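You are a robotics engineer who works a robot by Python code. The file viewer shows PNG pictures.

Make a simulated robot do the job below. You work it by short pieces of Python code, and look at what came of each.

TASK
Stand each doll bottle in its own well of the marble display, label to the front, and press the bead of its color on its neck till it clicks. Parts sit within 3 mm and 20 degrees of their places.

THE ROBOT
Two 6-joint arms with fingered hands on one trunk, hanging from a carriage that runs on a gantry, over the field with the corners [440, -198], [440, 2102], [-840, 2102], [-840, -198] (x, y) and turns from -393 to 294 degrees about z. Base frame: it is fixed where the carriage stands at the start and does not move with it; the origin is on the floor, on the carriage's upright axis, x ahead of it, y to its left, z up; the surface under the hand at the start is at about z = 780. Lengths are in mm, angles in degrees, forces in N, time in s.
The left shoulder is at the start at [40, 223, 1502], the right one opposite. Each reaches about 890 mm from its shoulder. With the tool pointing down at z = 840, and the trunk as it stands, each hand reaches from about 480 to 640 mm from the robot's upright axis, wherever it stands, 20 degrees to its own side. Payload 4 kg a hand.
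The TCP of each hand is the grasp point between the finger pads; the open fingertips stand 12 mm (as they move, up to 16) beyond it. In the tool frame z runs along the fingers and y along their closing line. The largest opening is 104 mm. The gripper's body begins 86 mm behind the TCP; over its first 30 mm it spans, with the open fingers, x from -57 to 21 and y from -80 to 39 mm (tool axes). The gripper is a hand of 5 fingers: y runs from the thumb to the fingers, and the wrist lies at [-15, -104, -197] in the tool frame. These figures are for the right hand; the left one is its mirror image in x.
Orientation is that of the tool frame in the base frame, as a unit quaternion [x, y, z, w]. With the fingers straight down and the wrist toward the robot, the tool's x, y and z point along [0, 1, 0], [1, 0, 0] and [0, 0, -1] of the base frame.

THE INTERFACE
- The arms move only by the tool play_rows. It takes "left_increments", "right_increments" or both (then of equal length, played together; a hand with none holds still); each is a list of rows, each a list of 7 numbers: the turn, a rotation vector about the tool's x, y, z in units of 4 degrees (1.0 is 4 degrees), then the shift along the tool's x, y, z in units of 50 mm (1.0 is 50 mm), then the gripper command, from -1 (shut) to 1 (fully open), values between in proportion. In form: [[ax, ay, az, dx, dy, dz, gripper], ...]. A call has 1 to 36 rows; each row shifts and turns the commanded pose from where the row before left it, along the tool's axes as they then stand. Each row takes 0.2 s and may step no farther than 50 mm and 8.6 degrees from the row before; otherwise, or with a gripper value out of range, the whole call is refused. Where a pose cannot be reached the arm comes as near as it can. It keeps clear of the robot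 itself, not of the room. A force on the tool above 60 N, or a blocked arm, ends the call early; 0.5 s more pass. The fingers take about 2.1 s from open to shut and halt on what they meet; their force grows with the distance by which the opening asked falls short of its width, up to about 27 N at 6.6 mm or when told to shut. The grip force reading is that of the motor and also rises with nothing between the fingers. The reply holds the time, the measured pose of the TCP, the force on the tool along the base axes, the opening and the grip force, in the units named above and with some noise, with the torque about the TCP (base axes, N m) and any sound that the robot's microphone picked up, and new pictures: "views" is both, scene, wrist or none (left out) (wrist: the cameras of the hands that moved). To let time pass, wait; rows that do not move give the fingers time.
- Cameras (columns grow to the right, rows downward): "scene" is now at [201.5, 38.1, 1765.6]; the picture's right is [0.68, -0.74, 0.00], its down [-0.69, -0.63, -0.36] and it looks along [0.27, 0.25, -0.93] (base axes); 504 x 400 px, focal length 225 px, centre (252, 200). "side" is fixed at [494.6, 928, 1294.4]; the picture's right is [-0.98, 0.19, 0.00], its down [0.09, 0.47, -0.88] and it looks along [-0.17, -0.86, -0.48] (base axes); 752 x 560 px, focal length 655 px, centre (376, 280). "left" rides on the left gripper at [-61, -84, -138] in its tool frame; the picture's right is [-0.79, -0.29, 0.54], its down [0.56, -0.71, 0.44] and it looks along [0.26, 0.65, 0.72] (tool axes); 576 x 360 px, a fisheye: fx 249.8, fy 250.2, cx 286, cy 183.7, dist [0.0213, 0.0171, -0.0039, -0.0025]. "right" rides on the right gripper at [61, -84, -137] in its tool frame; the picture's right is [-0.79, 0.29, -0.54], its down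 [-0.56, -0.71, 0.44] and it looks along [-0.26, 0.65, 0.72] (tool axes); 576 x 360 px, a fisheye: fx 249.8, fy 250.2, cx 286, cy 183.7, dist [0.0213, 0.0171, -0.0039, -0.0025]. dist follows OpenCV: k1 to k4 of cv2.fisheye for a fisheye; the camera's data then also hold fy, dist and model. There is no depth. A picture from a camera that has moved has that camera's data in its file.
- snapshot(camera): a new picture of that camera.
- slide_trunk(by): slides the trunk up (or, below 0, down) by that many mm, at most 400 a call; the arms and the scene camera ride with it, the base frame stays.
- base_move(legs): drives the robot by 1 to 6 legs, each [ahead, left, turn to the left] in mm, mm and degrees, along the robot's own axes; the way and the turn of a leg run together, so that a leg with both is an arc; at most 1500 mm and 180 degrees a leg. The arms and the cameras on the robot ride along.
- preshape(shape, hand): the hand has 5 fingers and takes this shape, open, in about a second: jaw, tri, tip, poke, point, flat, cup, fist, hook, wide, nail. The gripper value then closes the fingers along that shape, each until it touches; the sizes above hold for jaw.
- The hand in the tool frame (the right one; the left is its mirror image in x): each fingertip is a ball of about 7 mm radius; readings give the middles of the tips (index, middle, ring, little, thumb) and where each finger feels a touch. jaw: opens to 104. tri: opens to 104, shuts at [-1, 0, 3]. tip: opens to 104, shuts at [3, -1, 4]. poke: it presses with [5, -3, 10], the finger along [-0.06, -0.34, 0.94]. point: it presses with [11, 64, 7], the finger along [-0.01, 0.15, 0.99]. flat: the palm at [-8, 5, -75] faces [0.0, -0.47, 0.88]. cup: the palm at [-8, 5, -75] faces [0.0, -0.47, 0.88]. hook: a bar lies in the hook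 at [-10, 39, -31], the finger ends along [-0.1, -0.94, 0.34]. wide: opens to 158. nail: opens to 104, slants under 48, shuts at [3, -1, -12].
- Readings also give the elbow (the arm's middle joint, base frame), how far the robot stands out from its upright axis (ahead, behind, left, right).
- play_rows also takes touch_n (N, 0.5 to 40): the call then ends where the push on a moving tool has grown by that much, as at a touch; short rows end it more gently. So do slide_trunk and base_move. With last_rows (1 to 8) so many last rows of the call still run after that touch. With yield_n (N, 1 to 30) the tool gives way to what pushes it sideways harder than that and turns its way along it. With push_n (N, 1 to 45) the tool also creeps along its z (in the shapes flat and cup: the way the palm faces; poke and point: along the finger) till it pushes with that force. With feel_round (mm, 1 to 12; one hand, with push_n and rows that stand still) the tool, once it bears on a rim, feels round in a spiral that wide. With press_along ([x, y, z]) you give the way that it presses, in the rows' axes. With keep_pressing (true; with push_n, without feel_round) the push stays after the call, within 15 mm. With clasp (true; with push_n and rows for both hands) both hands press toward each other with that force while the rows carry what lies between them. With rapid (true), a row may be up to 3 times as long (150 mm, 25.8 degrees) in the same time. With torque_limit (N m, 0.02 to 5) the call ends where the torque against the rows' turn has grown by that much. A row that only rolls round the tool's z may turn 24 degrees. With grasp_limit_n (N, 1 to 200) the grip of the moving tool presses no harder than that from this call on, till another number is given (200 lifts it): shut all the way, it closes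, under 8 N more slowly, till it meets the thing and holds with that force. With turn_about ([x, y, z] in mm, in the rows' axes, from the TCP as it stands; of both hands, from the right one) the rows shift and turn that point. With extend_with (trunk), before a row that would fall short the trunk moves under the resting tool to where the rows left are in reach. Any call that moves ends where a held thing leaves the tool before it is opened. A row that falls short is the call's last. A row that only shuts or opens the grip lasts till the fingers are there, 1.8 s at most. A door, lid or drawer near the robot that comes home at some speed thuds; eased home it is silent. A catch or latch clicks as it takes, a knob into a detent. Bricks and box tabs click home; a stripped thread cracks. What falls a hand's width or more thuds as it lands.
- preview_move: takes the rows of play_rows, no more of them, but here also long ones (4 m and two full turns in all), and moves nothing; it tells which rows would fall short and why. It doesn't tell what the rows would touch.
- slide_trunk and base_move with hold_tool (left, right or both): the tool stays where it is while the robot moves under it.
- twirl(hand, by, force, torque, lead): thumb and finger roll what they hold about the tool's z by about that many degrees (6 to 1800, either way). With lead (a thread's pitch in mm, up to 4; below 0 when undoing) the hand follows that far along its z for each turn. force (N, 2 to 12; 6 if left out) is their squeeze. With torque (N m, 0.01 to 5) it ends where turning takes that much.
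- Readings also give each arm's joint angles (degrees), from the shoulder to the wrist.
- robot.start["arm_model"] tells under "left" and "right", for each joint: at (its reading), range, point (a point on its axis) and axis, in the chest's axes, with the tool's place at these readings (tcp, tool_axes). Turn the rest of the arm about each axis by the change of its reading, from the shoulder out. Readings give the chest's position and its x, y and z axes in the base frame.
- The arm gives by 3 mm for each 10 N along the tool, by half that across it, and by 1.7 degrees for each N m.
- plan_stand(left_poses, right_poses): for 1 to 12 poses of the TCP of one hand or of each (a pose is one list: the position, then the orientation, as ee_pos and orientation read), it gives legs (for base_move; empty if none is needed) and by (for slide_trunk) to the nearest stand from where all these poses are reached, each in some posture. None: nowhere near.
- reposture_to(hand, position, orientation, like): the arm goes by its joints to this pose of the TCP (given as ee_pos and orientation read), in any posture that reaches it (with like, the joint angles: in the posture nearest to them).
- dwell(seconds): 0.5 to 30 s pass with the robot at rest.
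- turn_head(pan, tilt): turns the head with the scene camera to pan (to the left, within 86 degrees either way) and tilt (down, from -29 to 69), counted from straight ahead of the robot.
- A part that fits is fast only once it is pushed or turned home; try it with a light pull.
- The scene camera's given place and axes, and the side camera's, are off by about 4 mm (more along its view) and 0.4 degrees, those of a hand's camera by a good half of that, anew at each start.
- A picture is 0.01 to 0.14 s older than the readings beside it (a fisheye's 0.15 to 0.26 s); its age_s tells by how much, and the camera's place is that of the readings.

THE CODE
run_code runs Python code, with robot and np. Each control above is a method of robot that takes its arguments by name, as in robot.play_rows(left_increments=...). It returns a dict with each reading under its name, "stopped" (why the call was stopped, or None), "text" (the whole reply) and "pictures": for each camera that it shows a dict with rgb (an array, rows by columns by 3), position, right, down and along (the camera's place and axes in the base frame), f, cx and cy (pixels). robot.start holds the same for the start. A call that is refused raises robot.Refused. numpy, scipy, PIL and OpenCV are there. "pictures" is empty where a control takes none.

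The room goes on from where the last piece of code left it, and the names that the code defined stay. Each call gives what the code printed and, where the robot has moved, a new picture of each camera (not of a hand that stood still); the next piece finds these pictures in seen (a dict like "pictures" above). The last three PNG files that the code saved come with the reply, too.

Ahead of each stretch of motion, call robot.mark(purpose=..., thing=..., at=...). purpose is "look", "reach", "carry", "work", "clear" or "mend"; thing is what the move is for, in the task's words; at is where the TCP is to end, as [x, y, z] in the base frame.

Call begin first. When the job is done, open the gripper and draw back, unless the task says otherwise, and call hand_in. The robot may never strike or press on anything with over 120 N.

Request:
begin()

```text
The code runs in /workdir/runs/start0.
clock: 0.0
left_ee_pos: [304.3, 372.4, 1031.3]
left_orientation: [0.707, 0.707, 0.001, 0.001]
left_contact_force: [-0.9, -0.1, -0.2]
left_torque: [0.02, -0.01, 0.0]
left_grip_width: 103.3
left_grasp_force: 0.0
left_shape: jaw
left_fingertips: [[-10.8, 57.5, 3.3], [9.9, 59.2, 3.8], [30.7, 59.2, -0.1], [54.9, 55.2, -17.9], [0.0, -59.0, 1.8]]
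left_joint angles: [-40.4, 39.0, 0.0, 128.4, 10.5, -48.7, 31.4]
left_elbow: [-109.1, 439.8, 1279.3]
right_ee_pos: [623.0, 6.5, 990.5]
right_orientation: [0.707, 0.708, 0.0, 0.0]
right_contact_force: [0.8, -0.2, -0.7]
right_torque: [0.03, 0.02, -0.03]
right_grip_width: 103.6
right_grasp_force: 0.1
right_shape: jaw
right_fingertips: [[10.2, 57.9, 2.8], [-10.6, 58.0, 4.4], [-31.0, 58.7, 0.4], [-55.6, 55.8, -17.5], [-0.1, -58.5, 2.0]]
right_joint angles: [28.4, -16.9, 0.0, 60.0, 158.8, 52.9, -169.5]
right_elbow: [224.6, -123.2, 1223.4]
trunk travel left (down, up): [-755.0, 45.0]
robot x, y, heading: [0.9, 2.7, 0.1]
stands out: [699.0, 184.0, 518.0, 292.0]
chest position: [0.2, -0.7, 1500.4]
chest axes: [[1.0, 0.0, 0.0], [0.0, 1.0, 0.0], [0.0, 0.0, 1.0]]
head pan, tilt: [42.6, 68.8]
at 0 s; pictures: scene, right, left, side
```

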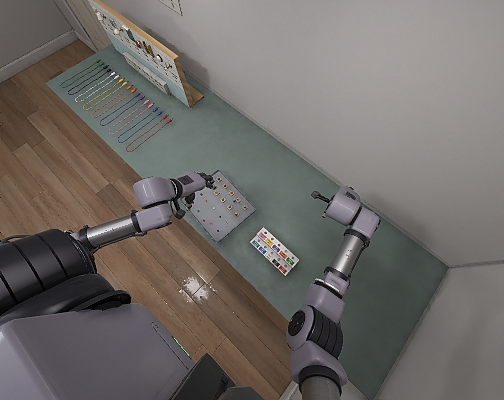

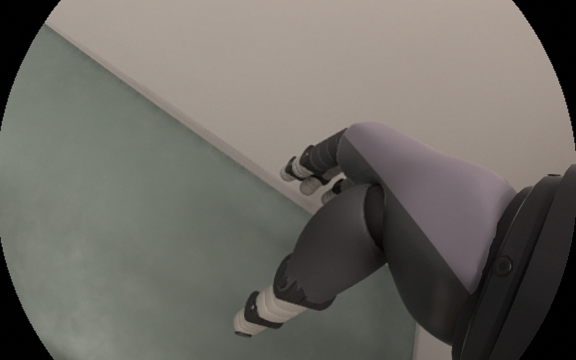

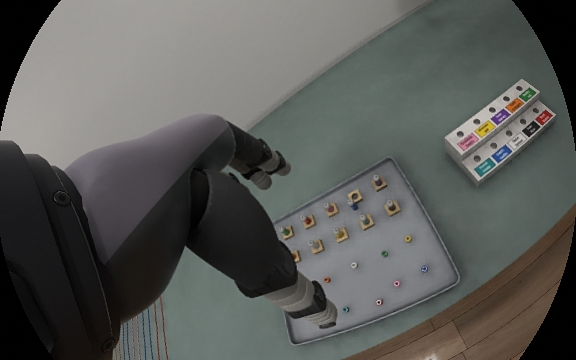

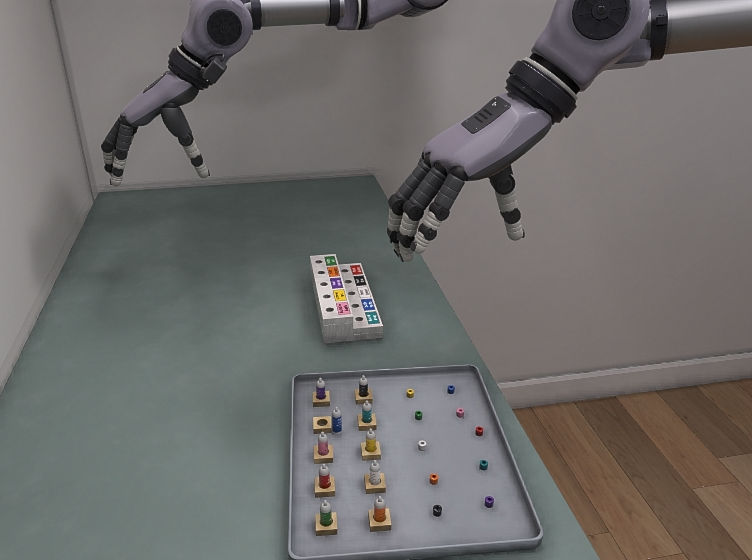

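```python
import numpy as np, cv2
from PIL import Image
S=robot.start
print(S.keys())
for k,v in S['pictures'].items():
    print(k,{a:(b if a!='rgb' else b.shape) for a,b in v.items()})
print(S['arm_model'])
print(S['text'])
def crop(img,box,s,name):
    x0,y0,x1,y1=box
    im=Image.fromarray(np.asarray(img,dtype=np.uint8)).crop(box).resize(((x1-x0)*s,(y1-y0)*s),Image.BICUBIC)
    im.save(name)
P=S['pictures']
crop(P['side']['rgb'],(280,360,550,560),5,'a.png')
crop(P['side']['rgb'],(290,240,400,350),9,'b.png')
crop(P['left']['rgb'],(430,70,570,200),8,'c.png')
```

```text
dict_keys(['stopped', 'text', 'clock', 'left_ee_pos', 'left_orientation', 'left_contact_force', 'left_torque', 'left_grip_width', 'left_grasp_force', 'left_shape', 'left_fingertips', 'left_joint angles', 'left_elbow', 'right_ee_pos', 'right_orientation', 'right_contact_force', 'right_torque', 'right_grip_width', 'right_grasp_force', 'right_shape', 'right_fingertips', 'right_joint angles', 'right_elbow', 'trunk travel left (down, up)', 'robot x, y, heading', 'stands out', 'chest position', 'chest axes', 'head pan, tilt', 'pictures', 'arm_model'])
scene {'position': array([ 201.5,   38.1, 1765.6]), 'right': array([ 0.6763, -0.7367,  0.    ]), 'down': array([-0.6866, -0.6303, -0.3624]), 'along': array([ 0.2669,  0.2451, -0.932 ]), 'f': 225.0, 'cx': 252.0, 'cy': 200.0, 'age_s': 0.109, 'rgb': (400, 504, 3)}
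right {'position': array([ 538.4,   68.7, 1126.7]), 'right': array([ 0.2894, -0.7889,  0.5421]), 'down': array([-0.7068, -0.5581, -0.4348]), 'along': array([ 0.6456, -0.2574, -0.719 ]), 'f': 249.8, 'cx': 286.0, 'cy': 183.7, 'fy': 250.2, 'dist': array([ 0.0213,  0.0171, -0.0039, -0.0025]), 'model': 'fisheye', 'age_s': 0.245, 'rgb': (360, 576, 3)}
left {'position': array([ 220.8,  312.2, 1169.1]), 'right': array([-0.2875, -0.7895, -0.5422]), 'down': array([-0.7058,  0.5574, -0.4371]), 'along': array([ 0.6474,  0.257 , -0.7176]), 'f': 249.8, 'cx': 286.0, 'cy': 183.7, 'fy': 250.2, 'dist': array([ 0.0213,  0.0171, -0.0039, -0.0025]), 'model': 'fisheye', 'age_s': 0.16, 'rgb': (360, 576, 3)}
side {'position': array([ 494.6,  928. , 1294.4]), 'right': array([-0.9811,  0.1934,  0.    ]), 'down': array([ 0.0919,  0.4665, -0.8797]), 'along': array([-0.1701, -0.8631, -0.4754]), 'f': 655.1, 'cx': 376.0, 'cy': 280.0, 'age_s': 0.118, 'rgb': (560, 752, 3)}
{'left': {'at': [-40.37, 39.04, 0.0, 128.41, 10.49, -48.7, 31.41], 'range': [[-66.0, 170.0], [-23.0, 147.0], [0.0, 0.0], [2.0, 144.0], [-164.0, 164.0], [-115.0, 115.0], [-172.0, 172.0]], 'point': [[40.0, 152.3, 0.0], [40.0, 223.0, 0.0], [-11.9, 288.0, -61.1], [-110.1, 439.8, -223.2], [-17.8, 416.0, -263.3], [199.3, 387.2, -273.0], [232.4, 387.2, -316.9]], 'axis': [[0.0, -1.0, 0.0], [0.7618, 0.0, -0.6478], [0.0, 0.0, 0.0], [-0.408, -0.7767, -0.4799], [-0.9095, 0.3914, 0.1399], [-0.4156, -0.8535, -0.3142], [-0.603, -0.0001, 0.7978]], 'slides': [False, False, False, False, False, False, False], 'tcp': [304.0, 372.2, -470.1], 'tool_axes': [[-0.0002, 1.0, 0.0], [1.0, 0.0002, 0.0014], [0.0014, 0.0, -1.0]]}, 'right': {'at': [28.41, -16.93, 0.0, 59.97, 158.84, 52.94, -169.48], 'range': [[-66.0, 170.0], [-23.0, 147.0], [0.0, 0.0], [2.0, 144.0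], [-164.0, 164.0], [-115.0, 115.0], [-172.0, 172.0]], 'point': [[40.0, -152.4, 0.0], [40.0, -223.0, 0.0], [87.0, -192.9, -86.9], [223.2, -122.8, -275.2], [319.6, -100.7, -305.3], [518.3, -8.6, -314.1], [551.4, -8.6, -358.1]], 'axis': [[0.0, -1.0, 0.0], [-0.8796, 0.0, -0.4757], [0.0, 0.0, 0.0], [0.1385, -0.9567, -0.2561], [0.9893, 0.1457, -0.0092], [-0.1458, 0.9832, -0.11], [0.6018, -0.0001, -0.7987]], 'slides': [False, False, False, False, False, False, False], 'tcp': [622.7, 6.4, -511.4], 'tool_axes': [[0.0, 1.0, -0.0001], [1.0, 0.0, 0.0], [0.0, -0.0001, -1.0]]}}
clock: 0.0
left_ee_pos: [304.3, 372.4, 1031.3]
left_orientation: [0.707, 0.707, 0.001, 0.001]
left_contact_force: [-0.9, -0.1, -0.2]
left_torque: [0.02, -0.01, 0.0]
left_grip_width: 103.3
left_grasp_force: 0.0
left_shape: jaw
left_fingertips: [[-10.8, 57.5, 3.3], [9.9, 59.2, 3.8], [30.7, 59.2, -0.1], [54.9, 55.2, -17.9], [0.0, -59.0, 1.8]]
left_joint angles: [-40.4, 39.0, 0.0, 128.4, 10.5, -48.7, 31.4]
left_elbow: [-109.1, 439.8, 1279.3]
right_ee_pos: [623.0, 6.5, 990.5]
right_orientation: [0.707, 0.708, 0.0, 0.0]
right_contact_force: [0.8, -0.2, -0.7]
right_torque: [0.03, 0.02, -0.03]
right_grip_width: 103.6
right_grasp_force: 0.1
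right_shape: jaw
right_fingertips: [[10.2, 57.9, 2.8], [-10.6, 58.0, 4.4], [-31.0, 58.7, 0.4], [-55.6, 55.8, -17.5], [-0.1, -58.5, 2.0]]
right_joint angles: [28.4, -16.9, 0.0, 60.0, 158.8, 52.9, -169.5]
right_elbow: [224.6, -123.2, 1223.4]
trunk travel left (down, up): [-755.0, 45.0]
robot x, y, heading: [0.9, 2.7, 0.1]
stands out: [699.0, 184.0, 518.0, 292.0]
chest position: [0.2, -0.7, 1500.4]
chest axes: [[1.0, 0.0, 0.0], [0.0, 1.0, 0.0], [0.0, 0.0, 1.0]]
head pan, tilt: [42.6, 68.8]
at 0 s; pictures: a.png, b.png, c.png
```

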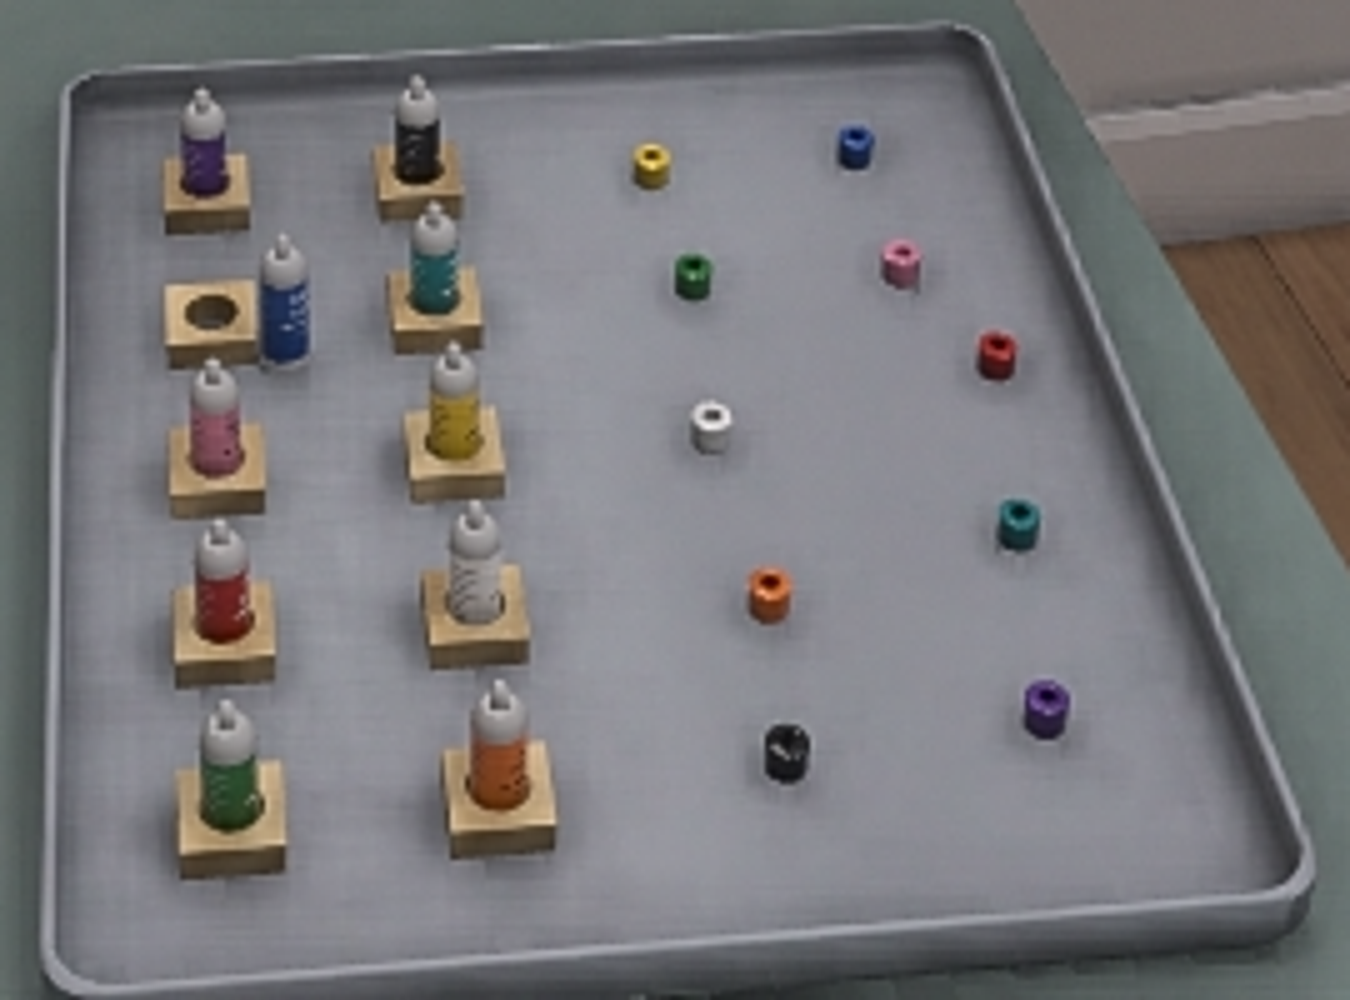

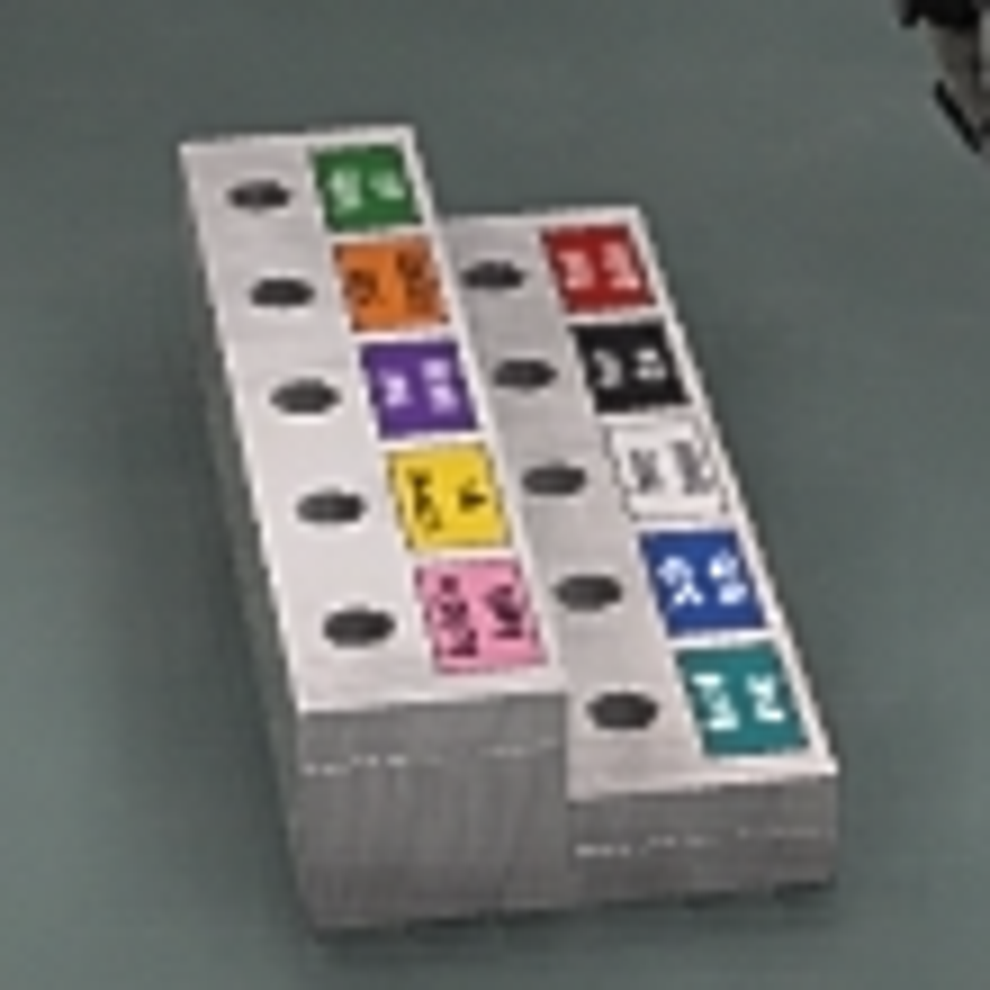

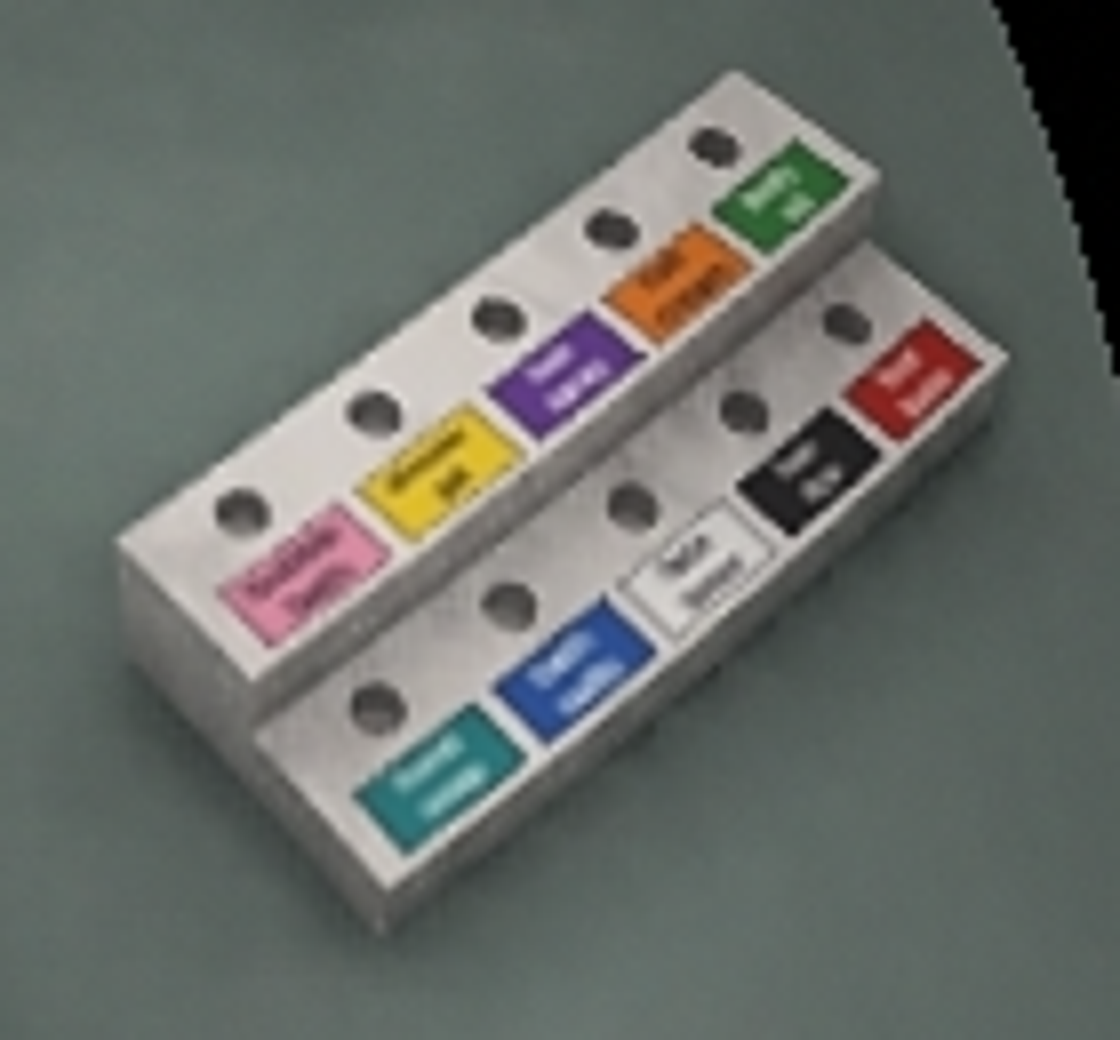

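```python
from scipy.spatial.transform import Rotation as R, Slerp
from scipy.optimize import least_squares
import time
def avg(cam,n=8):
    ims=[];pos=[];ax=[]
    for i in range(n):
        r=robot.snapshot(camera=cam)
        p=r['pictures'][cam]
        ims.append(p['rgb'].astype(float)); pos.append(p['position']); ax.append([p['right'],p['down'],p['along']])
    q=dict(p); q['rgb']=np.mean(ims,0); q['position']=np.mean(pos,0)
    a=np.mean(ax,0); q['right'],q['down'],q['along']=a
    q['sd']=np.std(pos,0); q['r']=r
    return q
t=time.time()
A0={c:avg(c,8) for c in ['side','left','scene']}
print(time.time()-t)
for c in A0: print(c,A0[c]['position'],A0[c]['sd'])
print(A0['left']['r']['text'])
def crop(img,box,s,name,gain=1.0,gamma=1.0):
    x0,y0,x1,y1=[int(v) for v in box]
    im=np.asarray(img,dtype=np.float32)
    M=np.array([[s,0,-(x0-0.5)*s-0.5],[0,s,-(y0-0.5)*s-0.5]],dtype=np.float32)
    o=cv2.warpAffine(im,M,(int((x1-x0)*s),int((y1-y0)*s)),flags=cv2.INTER_LANCZOS4)
    o=np.clip(255*(np.clip(o,0,255)/255*gain)**gamma,0,255).astype(np.uint8)
    if name: Image.fromarray(o).save(name)
    return o
crop(A0['side']['rgb'],(300,370,400,540),8,'a.png',1.2)
crop(A0['left']['rgb'],(270,150,470,350),6,'b.png',1.3)
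crop(A0['scene']['rgb'],(175,160,310,285),9,'c.png',1.2)
```

```text
7.001749753952026
side [ 494.6  928.  1294.4] [5.68434189e-14 0.00000000e+00 2.27373675e-13]
left [ 220.8  312.2 1169.1] [2.84217094e-14 0.00000000e+00 2.27373675e-13]
scene [ 201.5   38.1 1765.6] [0.00000000e+00 0.00000000e+00 2.27373675e-13]
taken
at 0 s; pictures: a.png, b.png, c.png
```

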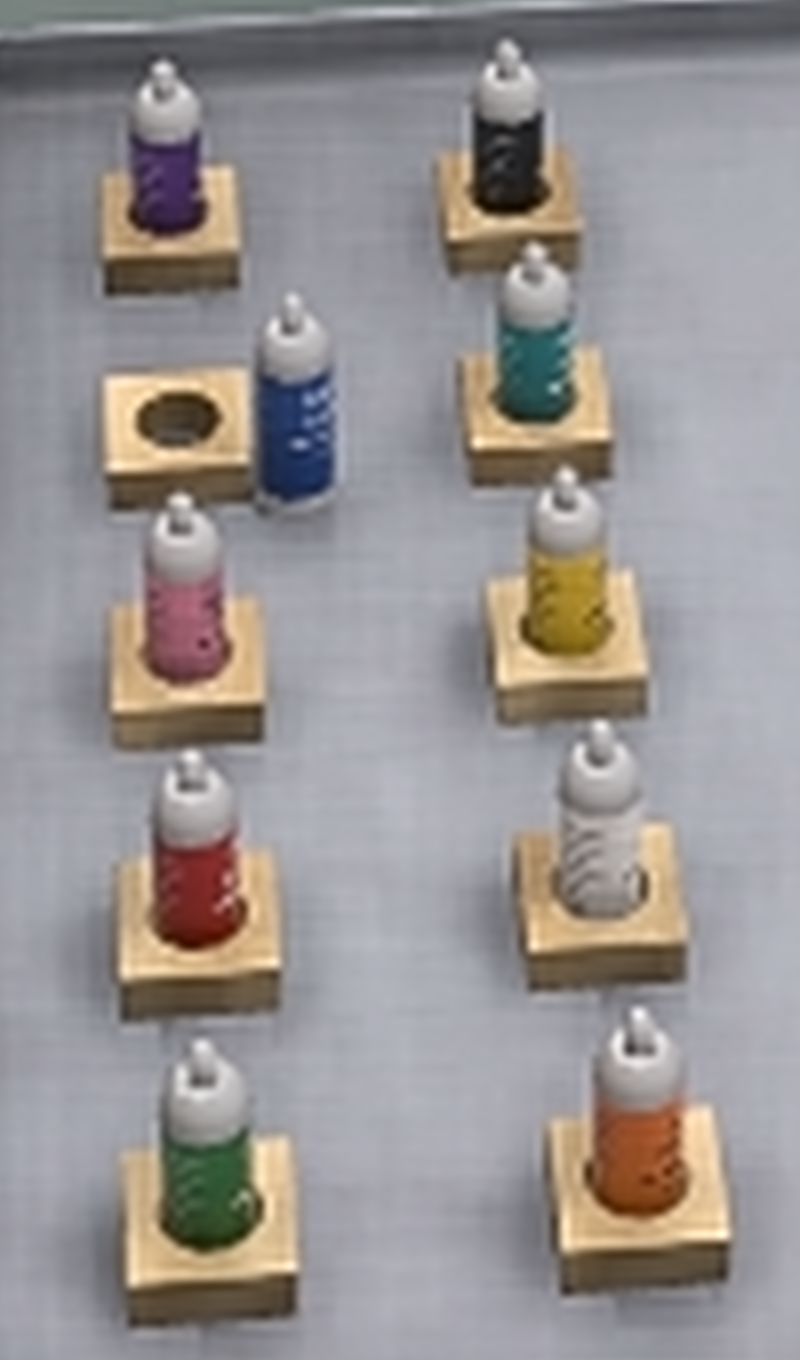

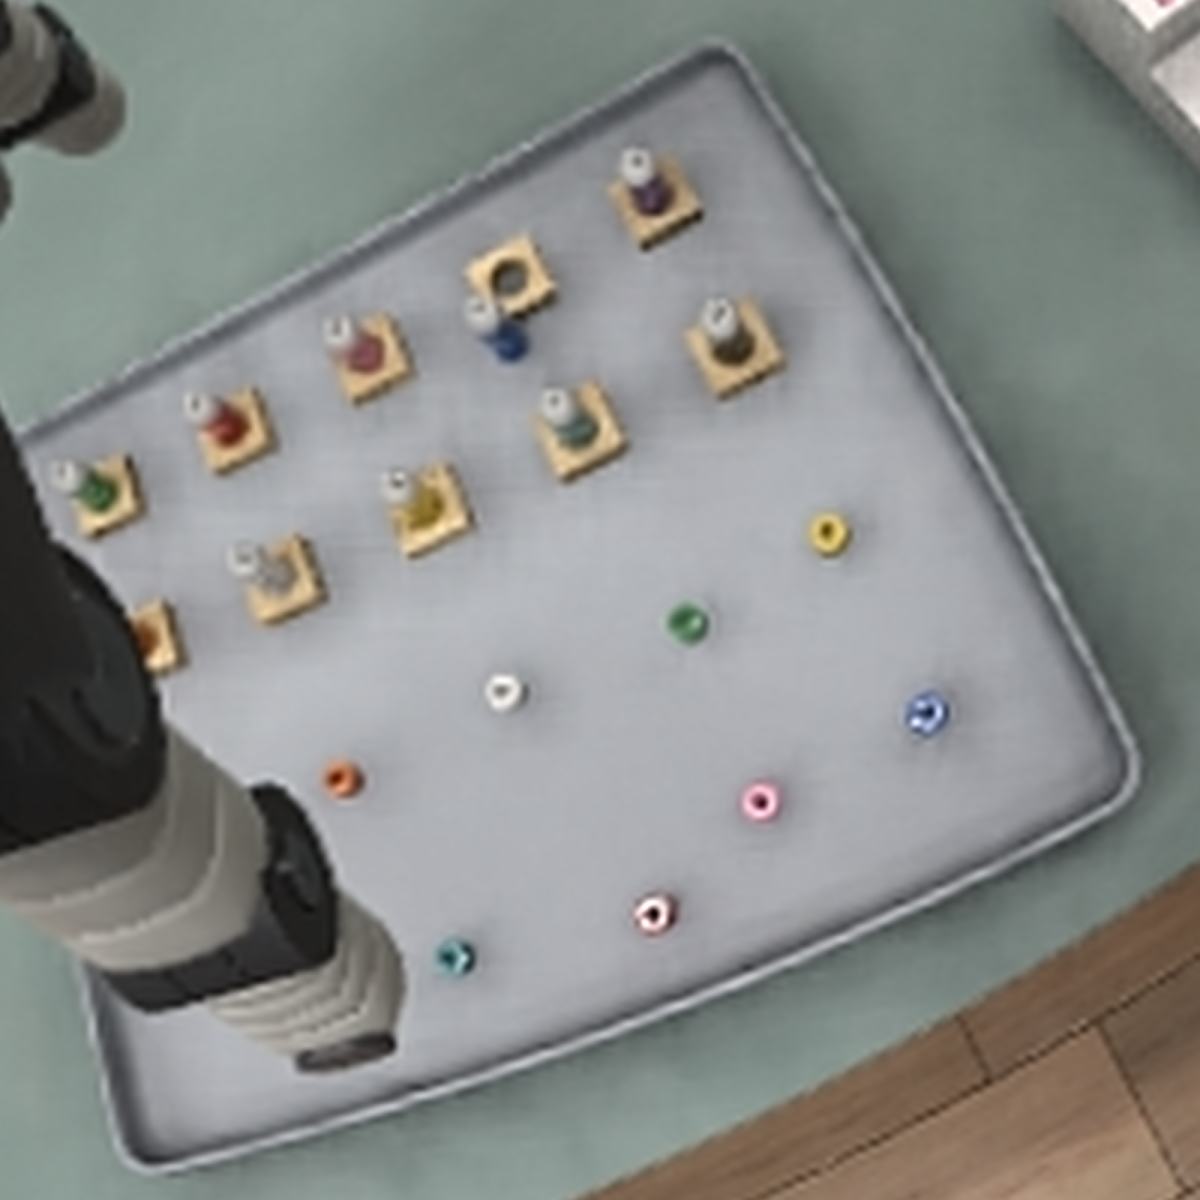

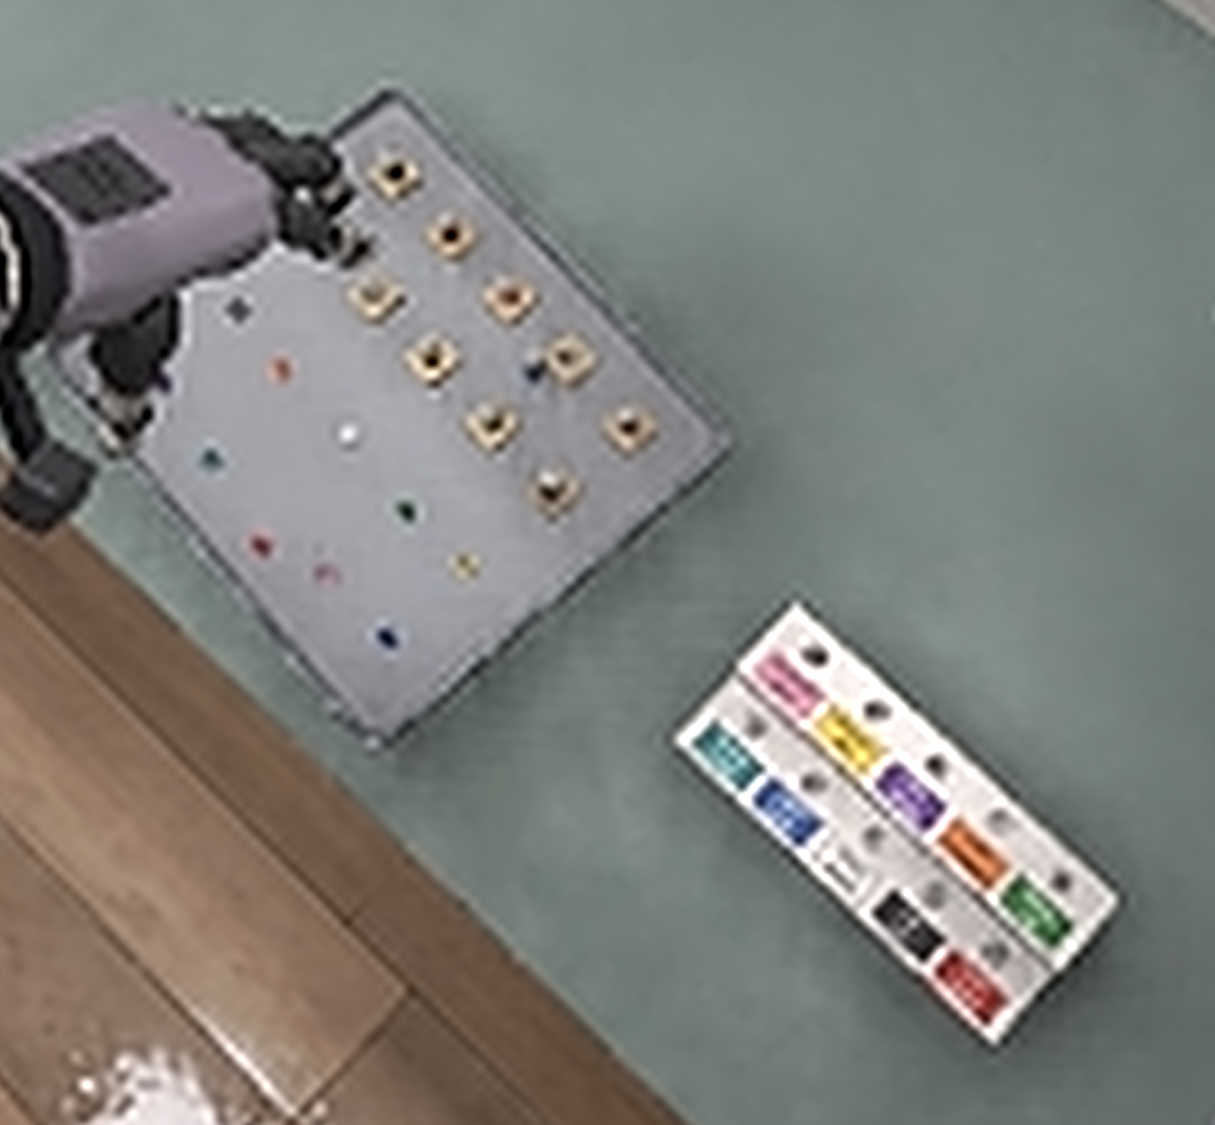

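```python
def camR(c):
    M=np.array([c['right'],c['down'],c['along']],float)
    U,_,Vt=np.linalg.svd(M); return U@Vt
def proj(c,X):
    X=np.atleast_2d(np.asarray(X,float))
    p=(X-c['position'])@camR(c).T
    if c.get('model')=='fisheye':
        r=np.hypot(p[:,0],p[:,1]); th=np.arctan2(r,p[:,2]); k=c['dist']
        td=th*(1+k[0]*th**2+k[1]*th**4+k[2]*th**6+k[3]*th**8)
        s=td/np.maximum(r,1e-9)
        return np.c_[c['f']*p[:,0]*s+c['cx'],c['fy']*p[:,1]*s+c['cy']]
    return np.c_[c['f']*p[:,0]/p[:,2]+c['cx'],c['f']*p[:,1]/p[:,2]+c['cy']]
def ray(c,uv):
    u,v=uv
    if c.get('model')=='fisheye':
        x=(u-c['cx'])/c['f']; y=(v-c['cy'])/c['fy']; td=np.hypot(x,y); k=c['dist']; th=td
        for i in range(20):
            f=th*(1+k[0]*th**2+k[1]*th**4+k[2]*th**6+k[3]*th**8)-td
            df=1+3*k[0]*th**2+5*k[1]*th**4+7*k[2]*th**6+9*k[3]*th**8
            th-=f/df
        d=np.array([np.sin(th)*x/td,np.sin(th)*y/td,np.cos(th)])
    else:
        d=np.array([(u-c['cx'])/c['f'],(v-c['cy'])/c['f'],1.]); d/=np.linalg.norm(d)
    return camR(c).T@d
def onz(c,uv,z):
    d=ray(c,uv); return c['position']+d*(z-c['position'][2])/d[2]
def tri(obs):
    A=np.zeros((3,3));b=np.zeros(3)
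    for c,uv in obs:
        d=ray(c,uv); M=np.eye(3)-np.outer(d,d); A+=M; b+=M@c['position']
    X=np.linalg.solve(A,b)
    return X,[np.round(proj(c,X)[0]-uv,2) for c,uv in obs]
def uc(pt,box,s):  # from my crop() coordinates to the picture's
    return np.array([(pt[0]+0.5)/s-0.5+box[0],(pt[1]+0.5)/s-0.5+box[1]])
np.set_printoptions(precision=2,suppress=True,linewidth=170)
sb=dict(yellow=(651,157),blue=(855,137),green=(693,266),pink=(901,253),red=(997,344),white=(711,416),teal=(1018,513),orange=(770,583),purple=(1047,695),black=(787,740))
lb=dict(yellow=(827,532),blue=(926,713),green=(686,622),pink=(761,802),red=(653,914),white=(502,691),teal=(452,957),orange=(338,778))
for k in sb:
    a=uc(sb[k],(280,360),5)
    if k in lb:
        print('bead',k,*tri([(A0['side'],a),(A0['left'],uc(lb[k],(270,150),6))]))
sw=dict(green=(259,195),orange=(281,293),purple=(305,397),yellow=(331,508),pink=(358,626),red=(493,275),black=(523,374),white=(554,480),blue=(588,592),teal=(622,711))
lw=dict(green=(714,147),orange=(611,229),purple=(499,319),yellow=(373,413),pink=(243,511),red=(846,323),black=(744,412),white=(632,506),blue=(509,605),teal=(378,707))
for k in sw:
    print('well',k,*tri([(A0['side'],uc(sw[k],(290,240),9)),(A0['left'],uc(lw[k],(430,70),8))]))
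st=dict(purple=(163,68),black=(506,47),blue=(292,300),teal=(534,250),pink=(181,499),yellow=(566,475),red=(191,758),white=(600,728),green=(203,1047),orange=(639,1015))
lt=dict(purple=(636,160),black=(718,313),blue=(477,310),teal=(554,402),pink=(337,328),yellow=(395,483),red=(195,404),white=(240,556),green=(63,472))
for k in lt:
    print('top',k,*tri([(A0['side'],uc(st[k],(300,370),8)),(A0['left'],uc(lt[k],(270,150),6))]))
print('holder',*tri([(A0['side'],uc((178,418),(300,370),8)),(A0['left'],uc((509,279),(270,150),6))]))
```

```text
bead yellow [330.2  302.4  790.59] [array([-1.09, -0.44]), array([0.09, 0.96])]
bead blue [278.14 304.25 790.06] [array([-0.85, -0.24]), array([0.06, 0.76])]
bead green [330.12 344.49 790.58] [array([-0.98, -0.35]), array([0.06, 0.79])]
bead pink [280.38 349.17 790.09] [array([-0.85, -0.2 ]), array([0.04, 0.69])]
bead red [268.8  384.84 790.71] [array([-0.8 , -0.15]), array([0.01, 0.61])]
bead white [339.16 395.23 791.17] [array([-1.13, -0.37]), array([0.04, 0.82])]
bead teal [282.09 436.43 790.44] [array([-1.05, -0.18]), array([-0.01,  0.71])]
bead orange [339.93 446.34 791.35] [array([-1.25, -0.36]), array([0.01, 0.81])]
well green [404.78 -11.39 822.5 ] [array([-0.66, -0.75]), array([0.13, 0.94])]
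well orange [405.53  25.9  822.17] [array([-0.78, -0.83]), array([0.15, 1.07])]
well purple [406.04  63.4  821.78] [array([-0.8 , -0.79]), array([0.15, 1.04])]
well yellow [406.75 102.06 822.23] [array([-0.92, -0.85]), array([0.17, 1.14])]
well pink [407.36 139.11 821.86] [array([-1.  , -0.86]), array([0.18, 1.18])]
well red [363.18 -11.77 801.97] [array([-0.73, -0.7 ]), array([0.14, 0.98])]
well black [363.75  26.2  801.83] [array([-0.79, -0.71]), array([0.15, 1.03])]
well white [364.45  63.89 801.44] [array([-0.87, -0.72]), array([0.16, 1.08])]
well blue [365.06 101.99 801.5 ] [array([-0.95, -0.73]), array([0.16, 1.13])]
well teal [365.85 139.26 801.16] [array([-0.99, -0.7 ]), array([0.16, 1.12])]
top purple [438.13 291.01 817.35] [array([-0.41, -0.29]), array([0.05, 0.37])]
top black [386.73 296.16 817.48] [array([-0.37, -0.21]), array([0.04, 0.34])]
top blue [426.74 349.2  818.03] [array([-0.34, -0.2 ]), array([0.03, 0.27])]
top teal [391.3  343.8  817.21] [array([-0.48, -0.25]), array([0.04, 0.4 ])]
top pink [447.15 386.19 817.27] [array([-0.48, -0.29]), array([0.04, 0.35])]
top yellow [395.9  391.03 817.06] [array([-0.8 , -0.38]), array([0.05, 0.6 ])]
top red [451.89 434.05 817.17] [array([-0.62, -0.34]), array([0.04, 0.41])]
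top white [400.91 438.92 817.59] [array([-1.18, -0.52]), array([0.05, 0.79])]
top green [456.57 481.36 817.41] [array([-0.89, -0.46]), array([0.04, 0.51])]
holder [443.6  339.72 792.18] [array([-1.09, -0.67]), array([0.1 , 0.85])]
at 0 s; pictures: none, as the robot has not moved
```

```python
AM=S['arm_model']
def fk(side,q,allp=False):
    m=AM[side]; Rm=np.eye(3); t=np.zeros(3); pts=[]
    for i in range(7):
        p=np.array(m['point'][i]); a=np.array(m['axis'][i])
        pts.append(Rm@p+t)
        if np.linalg.norm(a)<0.5: continue
        Ri=R.from_rotvec(a/np.linalg.norm(a)*np.radians(q[i]-m['at'][i])).as_matrix()
        t=Rm@(p-Ri@p)+t; Rm=Rm@Ri
    P_=Rm@np.array(m['tcp'])+t; Rt=Rm@np.array(m['tool_axes']).T
    return (P_,Rt,pts) if allp else (P_,Rt)
J=[0,1,3,4,5,6]
def ik(side,P_,Rt,chest,q0):
    rg=np.array(AM[side]['range'])[J]
    def f(x):
        q=np.zeros(7); q[J]=x; p,r=fk(side,q)
        return np.r_[p+chest-P_,200*R.from_matrix(r@Rt.T).as_rotvec()]
    s=least_squares(f,np.clip(np.array(q0)[J],rg[:,0]+.1,rg[:,1]-.1),bounds=(rg[:,0],rg[:,1]))
    q=np.zeros(7); q[J]=s.x; return q,np.linalg.norm(s.fun)
R0=np.array([[0,1,0],[1,0,0],[0,0,-1.]]).T
def ori(yaw,tilt=0,pitch=0):
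    return R.from_euler('z',yaw,degrees=True).as_matrix()@R0@R.from_euler('y',tilt,degrees=True).as_matrix()@R.from_euler('x',pitch,degrees=True).as_matrix()
q0=S['left_joint angles']
tp=[(438,291,808),(457,481,808),(387,296,808),(405,486,808),(278,304,788),(285,490,788),(340,490,788),(405,-11,850),(363,-12,820),(407,139,850),(366,139,820)]
for cz in (1500,1400):
  for yaw in (-30,-60,-90,-120):
    print('chest',cz,'yaw',yaw)
    for p in tp:
        q,e=ik('left',np.array(p,float),ori(yaw),np.array([0,0,cz]),q0)
        print('  ',p,np.round(q[J]),round(e,1))
```

```text
chest 1500 yaw -30
   (438, 291, 808) [  3.   9.  68.  39. -43. -50.] 0.0
   (457, 481, 808) [ 28.  27.  21.  75. -45. -91.] 8.8
   (387, 296, 808) [ -6.  11.  77.  40. -43. -49.] 0.0
   (405, 486, 808) [ 13.  30.  42.  77. -46. -82.] 0.0
   (278, 304, 788) [-21.  14.  85.  46. -36. -53.] 0.0
   (285, 490, 788) [-10.  35.  59.  89. -40. -83.] 0.0
   (340, 490, 788) [  2.  32.  48.  84. -44. -85.] 0.0
   (405, -11, 850) [ -2. -23.  73.   8. -41. -43.] 31.8
   (363, -12, 820) [ -7. -23.  72.  10. -35. -47.] 29.8
   (407, 139, 850) [ -7. -11.  85.  12. -48. -40.] 0.0
   (366, 139, 820) [-11. -11.  84.  15. -42. -43.] 0.0
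chest 1500 yaw -60
   (438, 291, 808) [ 13.  13.  56.  53. -60. -85.] 0.0
   (457, 481, 808) [  31.   27.   21.   68.  -58. -111.] 36.5
   (387, 296, 808) [  2.  15.  68.  55. -61. -82.] 0.0
   (405, 486, 808) [  27.   29.   21.   72.  -62. -115.] 19.0
   (278, 304, 788) [-14.  18.  79.  60. -55. -85.] 0.0
   (285, 490, 788) [   8.   34.   35.   85.  -64. -117.] 0.0
   (340, 490, 788) [  21.   31.   22.   79.  -63. -120.] 10.8
   (405, -11, 850) [  2. -23.  72.  12. -57. -68.] 3.4
   (363, -12, 820) [ -3. -23.  72.  13. -52. -72.] 2.9
   (407, 139, 850) [  0.  -5.  81.  30. -65. -70.] 0.0
   (366, 139, 820) [ -5.  -5.  81.  31. -61. -73.] 0.0
chest 1500 yaw -90
   (438, 291, 808) [  35.   12.   19.   50.  -70. -122.] 1.3
   (457, 481, 808) [  34.   25.   20.   55.  -69. -131.] 59.3
   (387, 296, 808) [  14.   14.   52.   52.  -78. -110.] 0.0
   (405, 486, 808) [  31.   27.   20.   58.  -72. -133.] 40.5
   (278, 304, 788) [  -5.   17.   70.   57.  -75. -109.] 0.0
   (285, 490, 788) [  20.   30.   21.   66.  -75. -141.] 13.3
   (340, 490, 788) [  25.   29.   21.   62.  -72. -138.] 29.5
   (405, -11, 850) [ 12. -20.  62.  18. -73. -91.] 0.0
   (363, -12, 820) [  6. -21.  62.  18. -69. -94.] 0.0
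   (407, 139, 850) [ 10.  -4.  70.  34. -82. -95.] 0.0
   (366, 139, 820) [  5.  -4.  71.  34. -78. -98.] 0.0
chest 1500 yaw -120
   (438, 291, 808) [  37.    8.   17.   35.  -77. -141.] 21.6
   (457, 481, 808) [  37.   21.   18.   39.  -75. -151.] 73.9
   (387, 296, 808) [  32.    9.   24.   37.  -83. -140.] 0.0
   (405, 486, 808) [  34.   23.   18.   41.  -78. -154.] 53.3
   (278, 304, 788) [   4.   12.   61.   42.  -90. -133.] 0.0
   (285, 490, 788) [  25.   26.   19.   47.  -81. -159.] 21.2
   (340, 490, 788) [  29.   25.   19.   44.  -78. -157.] 39.7
   (405, -11, 850) [  25.  -20.   41.   17.  -81. -114.] 0.0
   (363, -12, 820) [  19.  -20.   44.   15.  -79. -116.] 0.0
   (407, 139, 850) [  21.   -6.   54.   27.  -93. -120.] 0.0
   (366, 139, 820) [  15.   -6.   56.   27.  -90. -122.] 0.0
chest 1400 yaw -30
   (438, 291, 808) [ -4.  12.  93.  33. -57. -36.] 0.0
   (457, 481, 808) [  7.  34.  69.  65. -54. -55.] 0.0
   (387, 296, 808) [-13.  15. 101.  34. -55. -34.] 0.0
   (405, 486, 808) [ -5.  39.  78.  69. -49. -52.] 0.0
   (278, 304, 788) [-31.  19. 109.  37. -44. -35.] 0.0
   (285, 490, 788) [-28.  48.  89.  82. -33. -55.] 0.0
   (340, 490, 788) [-16.  43.  83.  76. -41. -54.] 0.0
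   (405, -11, 850) [ -5. -23.  95.  13. -63. -43.] 62.5
   (363, -12, 820) [-12. -23.  95.  17. -58. -48.] 62.7
   (407, 139, 850) [ -9. -15. 106.   7. -66. -38.] 0.0
   (366, 139, 820) [-16. -15. 106.   8. -60. -41.] 0.0
chest 1400 yaw -60
   (438, 291, 808) [  4.  17.  85.  50. -73. -67.] 0.0
   (457, 481, 808) [ 24.  33.  46.  69. -74. -94.] 0.0
   (387, 296, 808) [ -6.  20.  95.  53. -71. -65.] 0.0
   (405, 486, 808) [  9.  38.  62.  77. -72. -88.] 0.0
   (278, 304, 788) [-24.  25. 105.  58. -60. -66.] 0.0
   (285, 490, 788) [-16.  47.  78.  92. -59. -90.] 0.0
   (340, 490, 788) [ -4.  42.  69.  84. -66. -89.] 0.0
   (405, -11, 850) [  0. -23.  92.  17. -77. -65.] 33.0
   (363, -12, 820) [ -6. -23.  93.  19. -73. -69.] 34.7
   (407, 139, 850) [ -3.  -7. 103.  25. -82. -61.] 0.0
   (366, 139, 820) [ -9.  -7. 104.  26. -77. -64.] 0.0
chest 1400 yaw -90
   (438, 291, 808) [ 15.  15.  72.  52. -91. -95.] 0.0
   (457, 481, 808) [  41.   29.   20.   54.  -84. -127.] 15.3
   (387, 296, 808) [  5.  18.  84.  55. -90. -92.] 0.0
   (405, 486, 808) [  28.   32.   37.   62.  -91. -122.] 0.0
   (278, 304, 788) [-14.  24.  98.  61. -82. -92.] 0.0
   (285, 490, 788) [  -3.   42.   68.   81.  -84. -114.] 0.0
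   (340, 490, 788) [  11.   37.   54.   72.  -88. -117.] 0.0
   (405, -11, 850) [  8. -23.  84.  17. -92. -86.] 15.0
   (363, -12, 820) [  2. -23.  86.  18. -89. -90.] 18.5
   (407, 139, 850) [  6.  -5.  94.  33. -98. -84.] 0.0
   (366, 139, 820) [ -0.  -5.  96.  32. -94. -87.] 0.0
chest 1400 yaw -120
   (438, 291, 808) [  25.   10.   56.   40. -104. -124.] 0.0
   (457, 481, 808) [  44.   24.   18.   38.  -91. -149.] 31.4
   (387, 296, 808) [  14.   13.   73.   44. -107. -120.] 0.0
   (405, 486, 808) [-66. 122. 112. 104.  -9. -97.] 161.2
   (278, 304, 788) [  -5.   18.   91.   50. -104. -117.] 0.0
   (285, 490, 788) [   7.   35.   61.   61. -101. -138.] 0.0
   (340, 490, 788) [ -66.  113.  112.  109.  -14. -110.] 150.5
   (405, -11, 850) [  18.  -23.   70.   15. -103. -108.] 11.5
   (363, -12, 820) [  12.  -23.   72.   15. -101. -111.] 16.7
   (407, 139, 850) [  15.   -7.   81.   28. -112. -110.] 0.0
   (366, 139, 820) [   8.   -8.   85.   26. -109. -112.] 0.0
at 0 s; pictures: none, as the robot has not moved
```

```python
cs=dict(ub_l=((300,712),(117,543)),uf_l=((565,689),(252,683)),ub_r=((178,141),(734,70)),uf_r=((412,126),(881,175)),lf_l=((838,769),(385,891)),lf_r=((641,207),(1009,356)),lb_l=((567,799),(255,738)))
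for k,(a,b) in cs.items():
    print(k,*tri([(A0['side'],uc(a,(290,240),9)),(A0['left'],uc(b,(430,70),8))]))
for uv in [(97,193),(375,175),(594,559),(1,403)]:
    print('table',onz(A0['side'],uv,780))
for uv in [(47,82),(113,45),(447,266),(375,396)]:
    print('table scene',onz(A0['scene'],uv,780))
for uv in [(292,377),(476,366),(541,541),(289,555)]:
    print('tray',onz(A0['side'],uv,792))
import itertools
def Rz(a): return R.from_euler('z',a,degrees=True).as_matrix()
def margin(st,poses,q0,verb=False):
    bx,by,h,cz=st; Rb=Rz(h); worst=1e9; rg=np.array(AM['left']['range'])[J]
    for p,Rt in poses:
        q,e=ik('left',Rb.T@(np.array(p,float)-[bx,by,cz]),Rb.T@Rt,np.zeros(3),q0)
        m=min((q[J]-rg[:,0]).min(),(rg[:,1]-q[J]).min(),q[3]-30)-e
        if verb: print('   ',p,np.round(q[J]),round(e,1))
        worst=min(worst,m)
    return worst
print(ori(-90,25)[:,2], ori(-90,25)@np.array([-61,-84,-138]))
```

```text
ub_l [419.14 163.3  821.86] [array([-0.79, -0.67]), array([0.14, 0.89])]
uf_l [378.13 163.53 820.92] [array([-0.63, -0.47]), array([0.11, 0.72])]
ub_r [416.42 -35.69 822.34] [array([-0.5 , -0.61]), array([0.1 , 0.73])]
uf_r [374.1  -35.16 821.99] [array([-0.73, -0.81]), array([0.14, 1.07])]
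lf_l [335.74 164.82 802.03] [array([-0.77, -0.46]), array([0.12, 0.85])]
lf_r [332.26 -35.38 801.39] [array([-0.96, -0.89]), array([0.18, 1.32])]
lb_l [377.89 162.36 800.06] [array([-0.56, -0.4 ]), array([0.09, 0.61])]
table [ 832.41 -517.03  780.  ]
table [ 212.58 -515.    780.  ]
table [217.79 564.88 780.  ]
table [822.81 216.4  780.  ]
table scene [ 215.92 1694.36  780.  ]
table scene [ 666.79 1676.59  780.  ]
table scene [ 820.03 -510.75  780.  ]
table scene [ 231.94 -520.11  780.  ]
tray [469.13 248.82 792.  ]
tray [232.9  271.35 792.  ]
tray [263.08 545.66 792.  ]
tray [493.86 515.86 792.  ]
[ 0.42  0.   -0.91] [-113.61   84.     99.29]
at 0 s; pictures: none, as the robot has not moved
```

```python
poses=[]
for tl in (0,25):
    for p in [(457,481,808),(405,486,808),(387,296,808)]:
        for y in (-60,-115): poses.append((p,ori(y,tl)))
    for p in [(278,304,790),(285,490,790)]:
        poses.append((p,ori(-85,tl)))
    for p in [(405,-11,880),(363,-12,815),(366,139,860)]:
        poses.append((p,ori(-85,tl)))
res=[]
t=time.time()
for bx,by,h,cz in itertools.product((-60,0,60),(0,60,120),(0,-20,-35),(1380,1440)):
    res.append((margin((bx,by,h,cz),poses,[10,10,0,70,40,-80,-95]),(bx,by,h,cz)))
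res.sort(reverse=True)
print(time.time()-t)
for r in res[:12]: print(r)
margin(res[0][1],poses,[10,10,0,70,40,-80,-95],True)
```

```text
17.378103256225586
(np.float64(-3.3738787868368596), (-60, 120, -35, 1380))
(np.float64(-4.387156593014235), (60, 0, -20, 1440))
(np.float64(-6.1118564303921765), (-60, 120, -35, 1440))
(np.float64(-9.481384162321502), (0, 0, -20, 1380))
(np.float64(-12.272806891266939), (-60, 60, -20, 1380))
(np.float64(-13.970842097989921), (0, 60, -20, 1440))
(np.float64(-16.127712141935948), (0, 120, -35, 1440))
(np.float64(-20.250081092834733), (-60, 120, -20, 1440))
(np.float64(-20.784687819951504), (0, 60, -35, 1440))
(np.float64(-22.146529325333002), (60, 0, -20, 1380))
(np.float64(-26.271163791030293), (-60, 60, -35, 1440))
(np.float64(-26.288817635871855), (0, 0, -35, 1440))
    (457, 481, 808) [-43.  69.  78. 139. -27. -91.] 0.0
    (457, 481, 808) [ -13.   57.   61.  103.  -78. -120.] 0.0
    (405, 486, 808) [ -54.   73.   81.  164.  -23. -112.] 0.8
    (405, 486, 808) [ -31.   63.   73.  114.  -66. -120.] 0.0
    (387, 296, 808) [-40.  42. 111.  46. -30. -19.] 0.0
    (387, 296, 808) [-23.  46. 100.  83. -67. -86.] 0.0
    (278, 304, 790) [-49.  41. 115.  63. -34. -55.] 0.0
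    (285, 490, 790) [ -62.   69.   86.  157.  -31. -132.] 0.0
    (405, -11, 880) [  3.  -6. 105.  22. -84. -49.] 0.0
    (363, -12, 815) [ -3.  -9.  99.  20. -73. -54.] 0.0
    (366, 139, 860) [-19.  19. 120.  43. -71. -43.] 0.0
    (457, 481, 808) [-49.  52.  86.  17.   5.   1.] 12.9
    (457, 481, 808) [ -33.   64.   66.  136.  -55. -152.] 0.0
    (405, 486, 808) [-64.  67. 102. 115.  19. -84.] 0.0
    (405, 486, 808) [ -46.   68.   73.  149.  -48. -161.] 0.0
    (387, 296, 808) [-41.  22. 110.  -2. -25. -11.] 0.0
    (387, 296, 808) [ -39.   52.  107.   90.  -33. -106.] 0.0
    (278, 304, 790) [-55.  24. 116.  36. -17. -63.] 0.0
    (285, 490, 790) [-66.  43.  86.   3.  26. -15.] 3.4
    (405, -11, 880) [ -7. -19. 110.   2. -63. -68.] 0.0
    (363, -12, 815) [-13. -21. 102.   2. -50. -71.] 0.0
    (366, 139, 860) [-28.   3. 124.  19. -54. -61.] 0.0
at 0 s; pictures: none, as the robot has not moved
```

```python
robot.mark(purpose="reach",thing="doll bottle",at=[391,344,850])
r=robot.preshape(shape="tip",hand="left")
print(r['text'])
a=avg('side',4); b=avg('left',4)
crop(a['rgb'],(360,60,600,290),5,'a.png',1.2)
crop(b['rgb'],(130,90,400,350),4,'b.png',1.3)
```

```text
clock: 0.9
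left_ee_pos: [304.2, 372.4, 1031.4]
left_orientation: [0.707, 0.707, 0.001, 0.001]
left_contact_force: [-0.1, 0.8, 0.2]
left_torque: [-0.02, 0.02, 0.04]
left_grip_width: 99.3
left_grasp_force: 0.1
left_shape: tip
left_fingertips: [[-11.3, 56.7, 2.8], [10.3, -3.4, -42.5], [25.3, -7.2, -50.5], [41.9, -10.5, -55.4], [0.0, -59.0, 1.8]]
left_joint angles: [-40.4, 39.0, 0.0, 128.4, 10.4, -48.7, 31.4]
left_elbow: [-109.1, 439.8, 1279.3]
right_ee_pos: [623.0, 6.5, 990.5]
right_orientation: [0.707, 0.708, 0.0, 0.0]
right_contact_force: [-0.2, 0.2, -0.5]
right_torque: [0.01, 0.02, -0.02]
right_grip_width: 103.6
right_grasp_force: 0.1
right_shape: jaw
right_fingertips: [[10.2, 57.9, 2.8], [-10.6, 58.0, 4.4], [-31.0, 58.7, 0.4], [-55.6, 55.8, -17.5], [-0.1, -58.5, 2.0]]
right_joint angles: [28.4, -16.9, 0.0, 60.0, 158.8, 52.9, -169.5]
right_elbow: [224.6, -123.2, 1223.4]
trunk travel left (down, up): [-755.0, 45.0]
robot x, y, heading: [0.9, 2.7, 0.1]
stands out: [699.0, 184.0, 518.0, 292.0]
chest position: [0.2, -0.7, 1500.4]
chest axes: [[1.0, 0.0, 0.0], [0.0, 1.0, 0.0], [0.0, 0.0, 1.0]]
head pan, tilt: [42.6, 68.8]
at 1 s; pictures: scene, left, side, a.png, b.png
```

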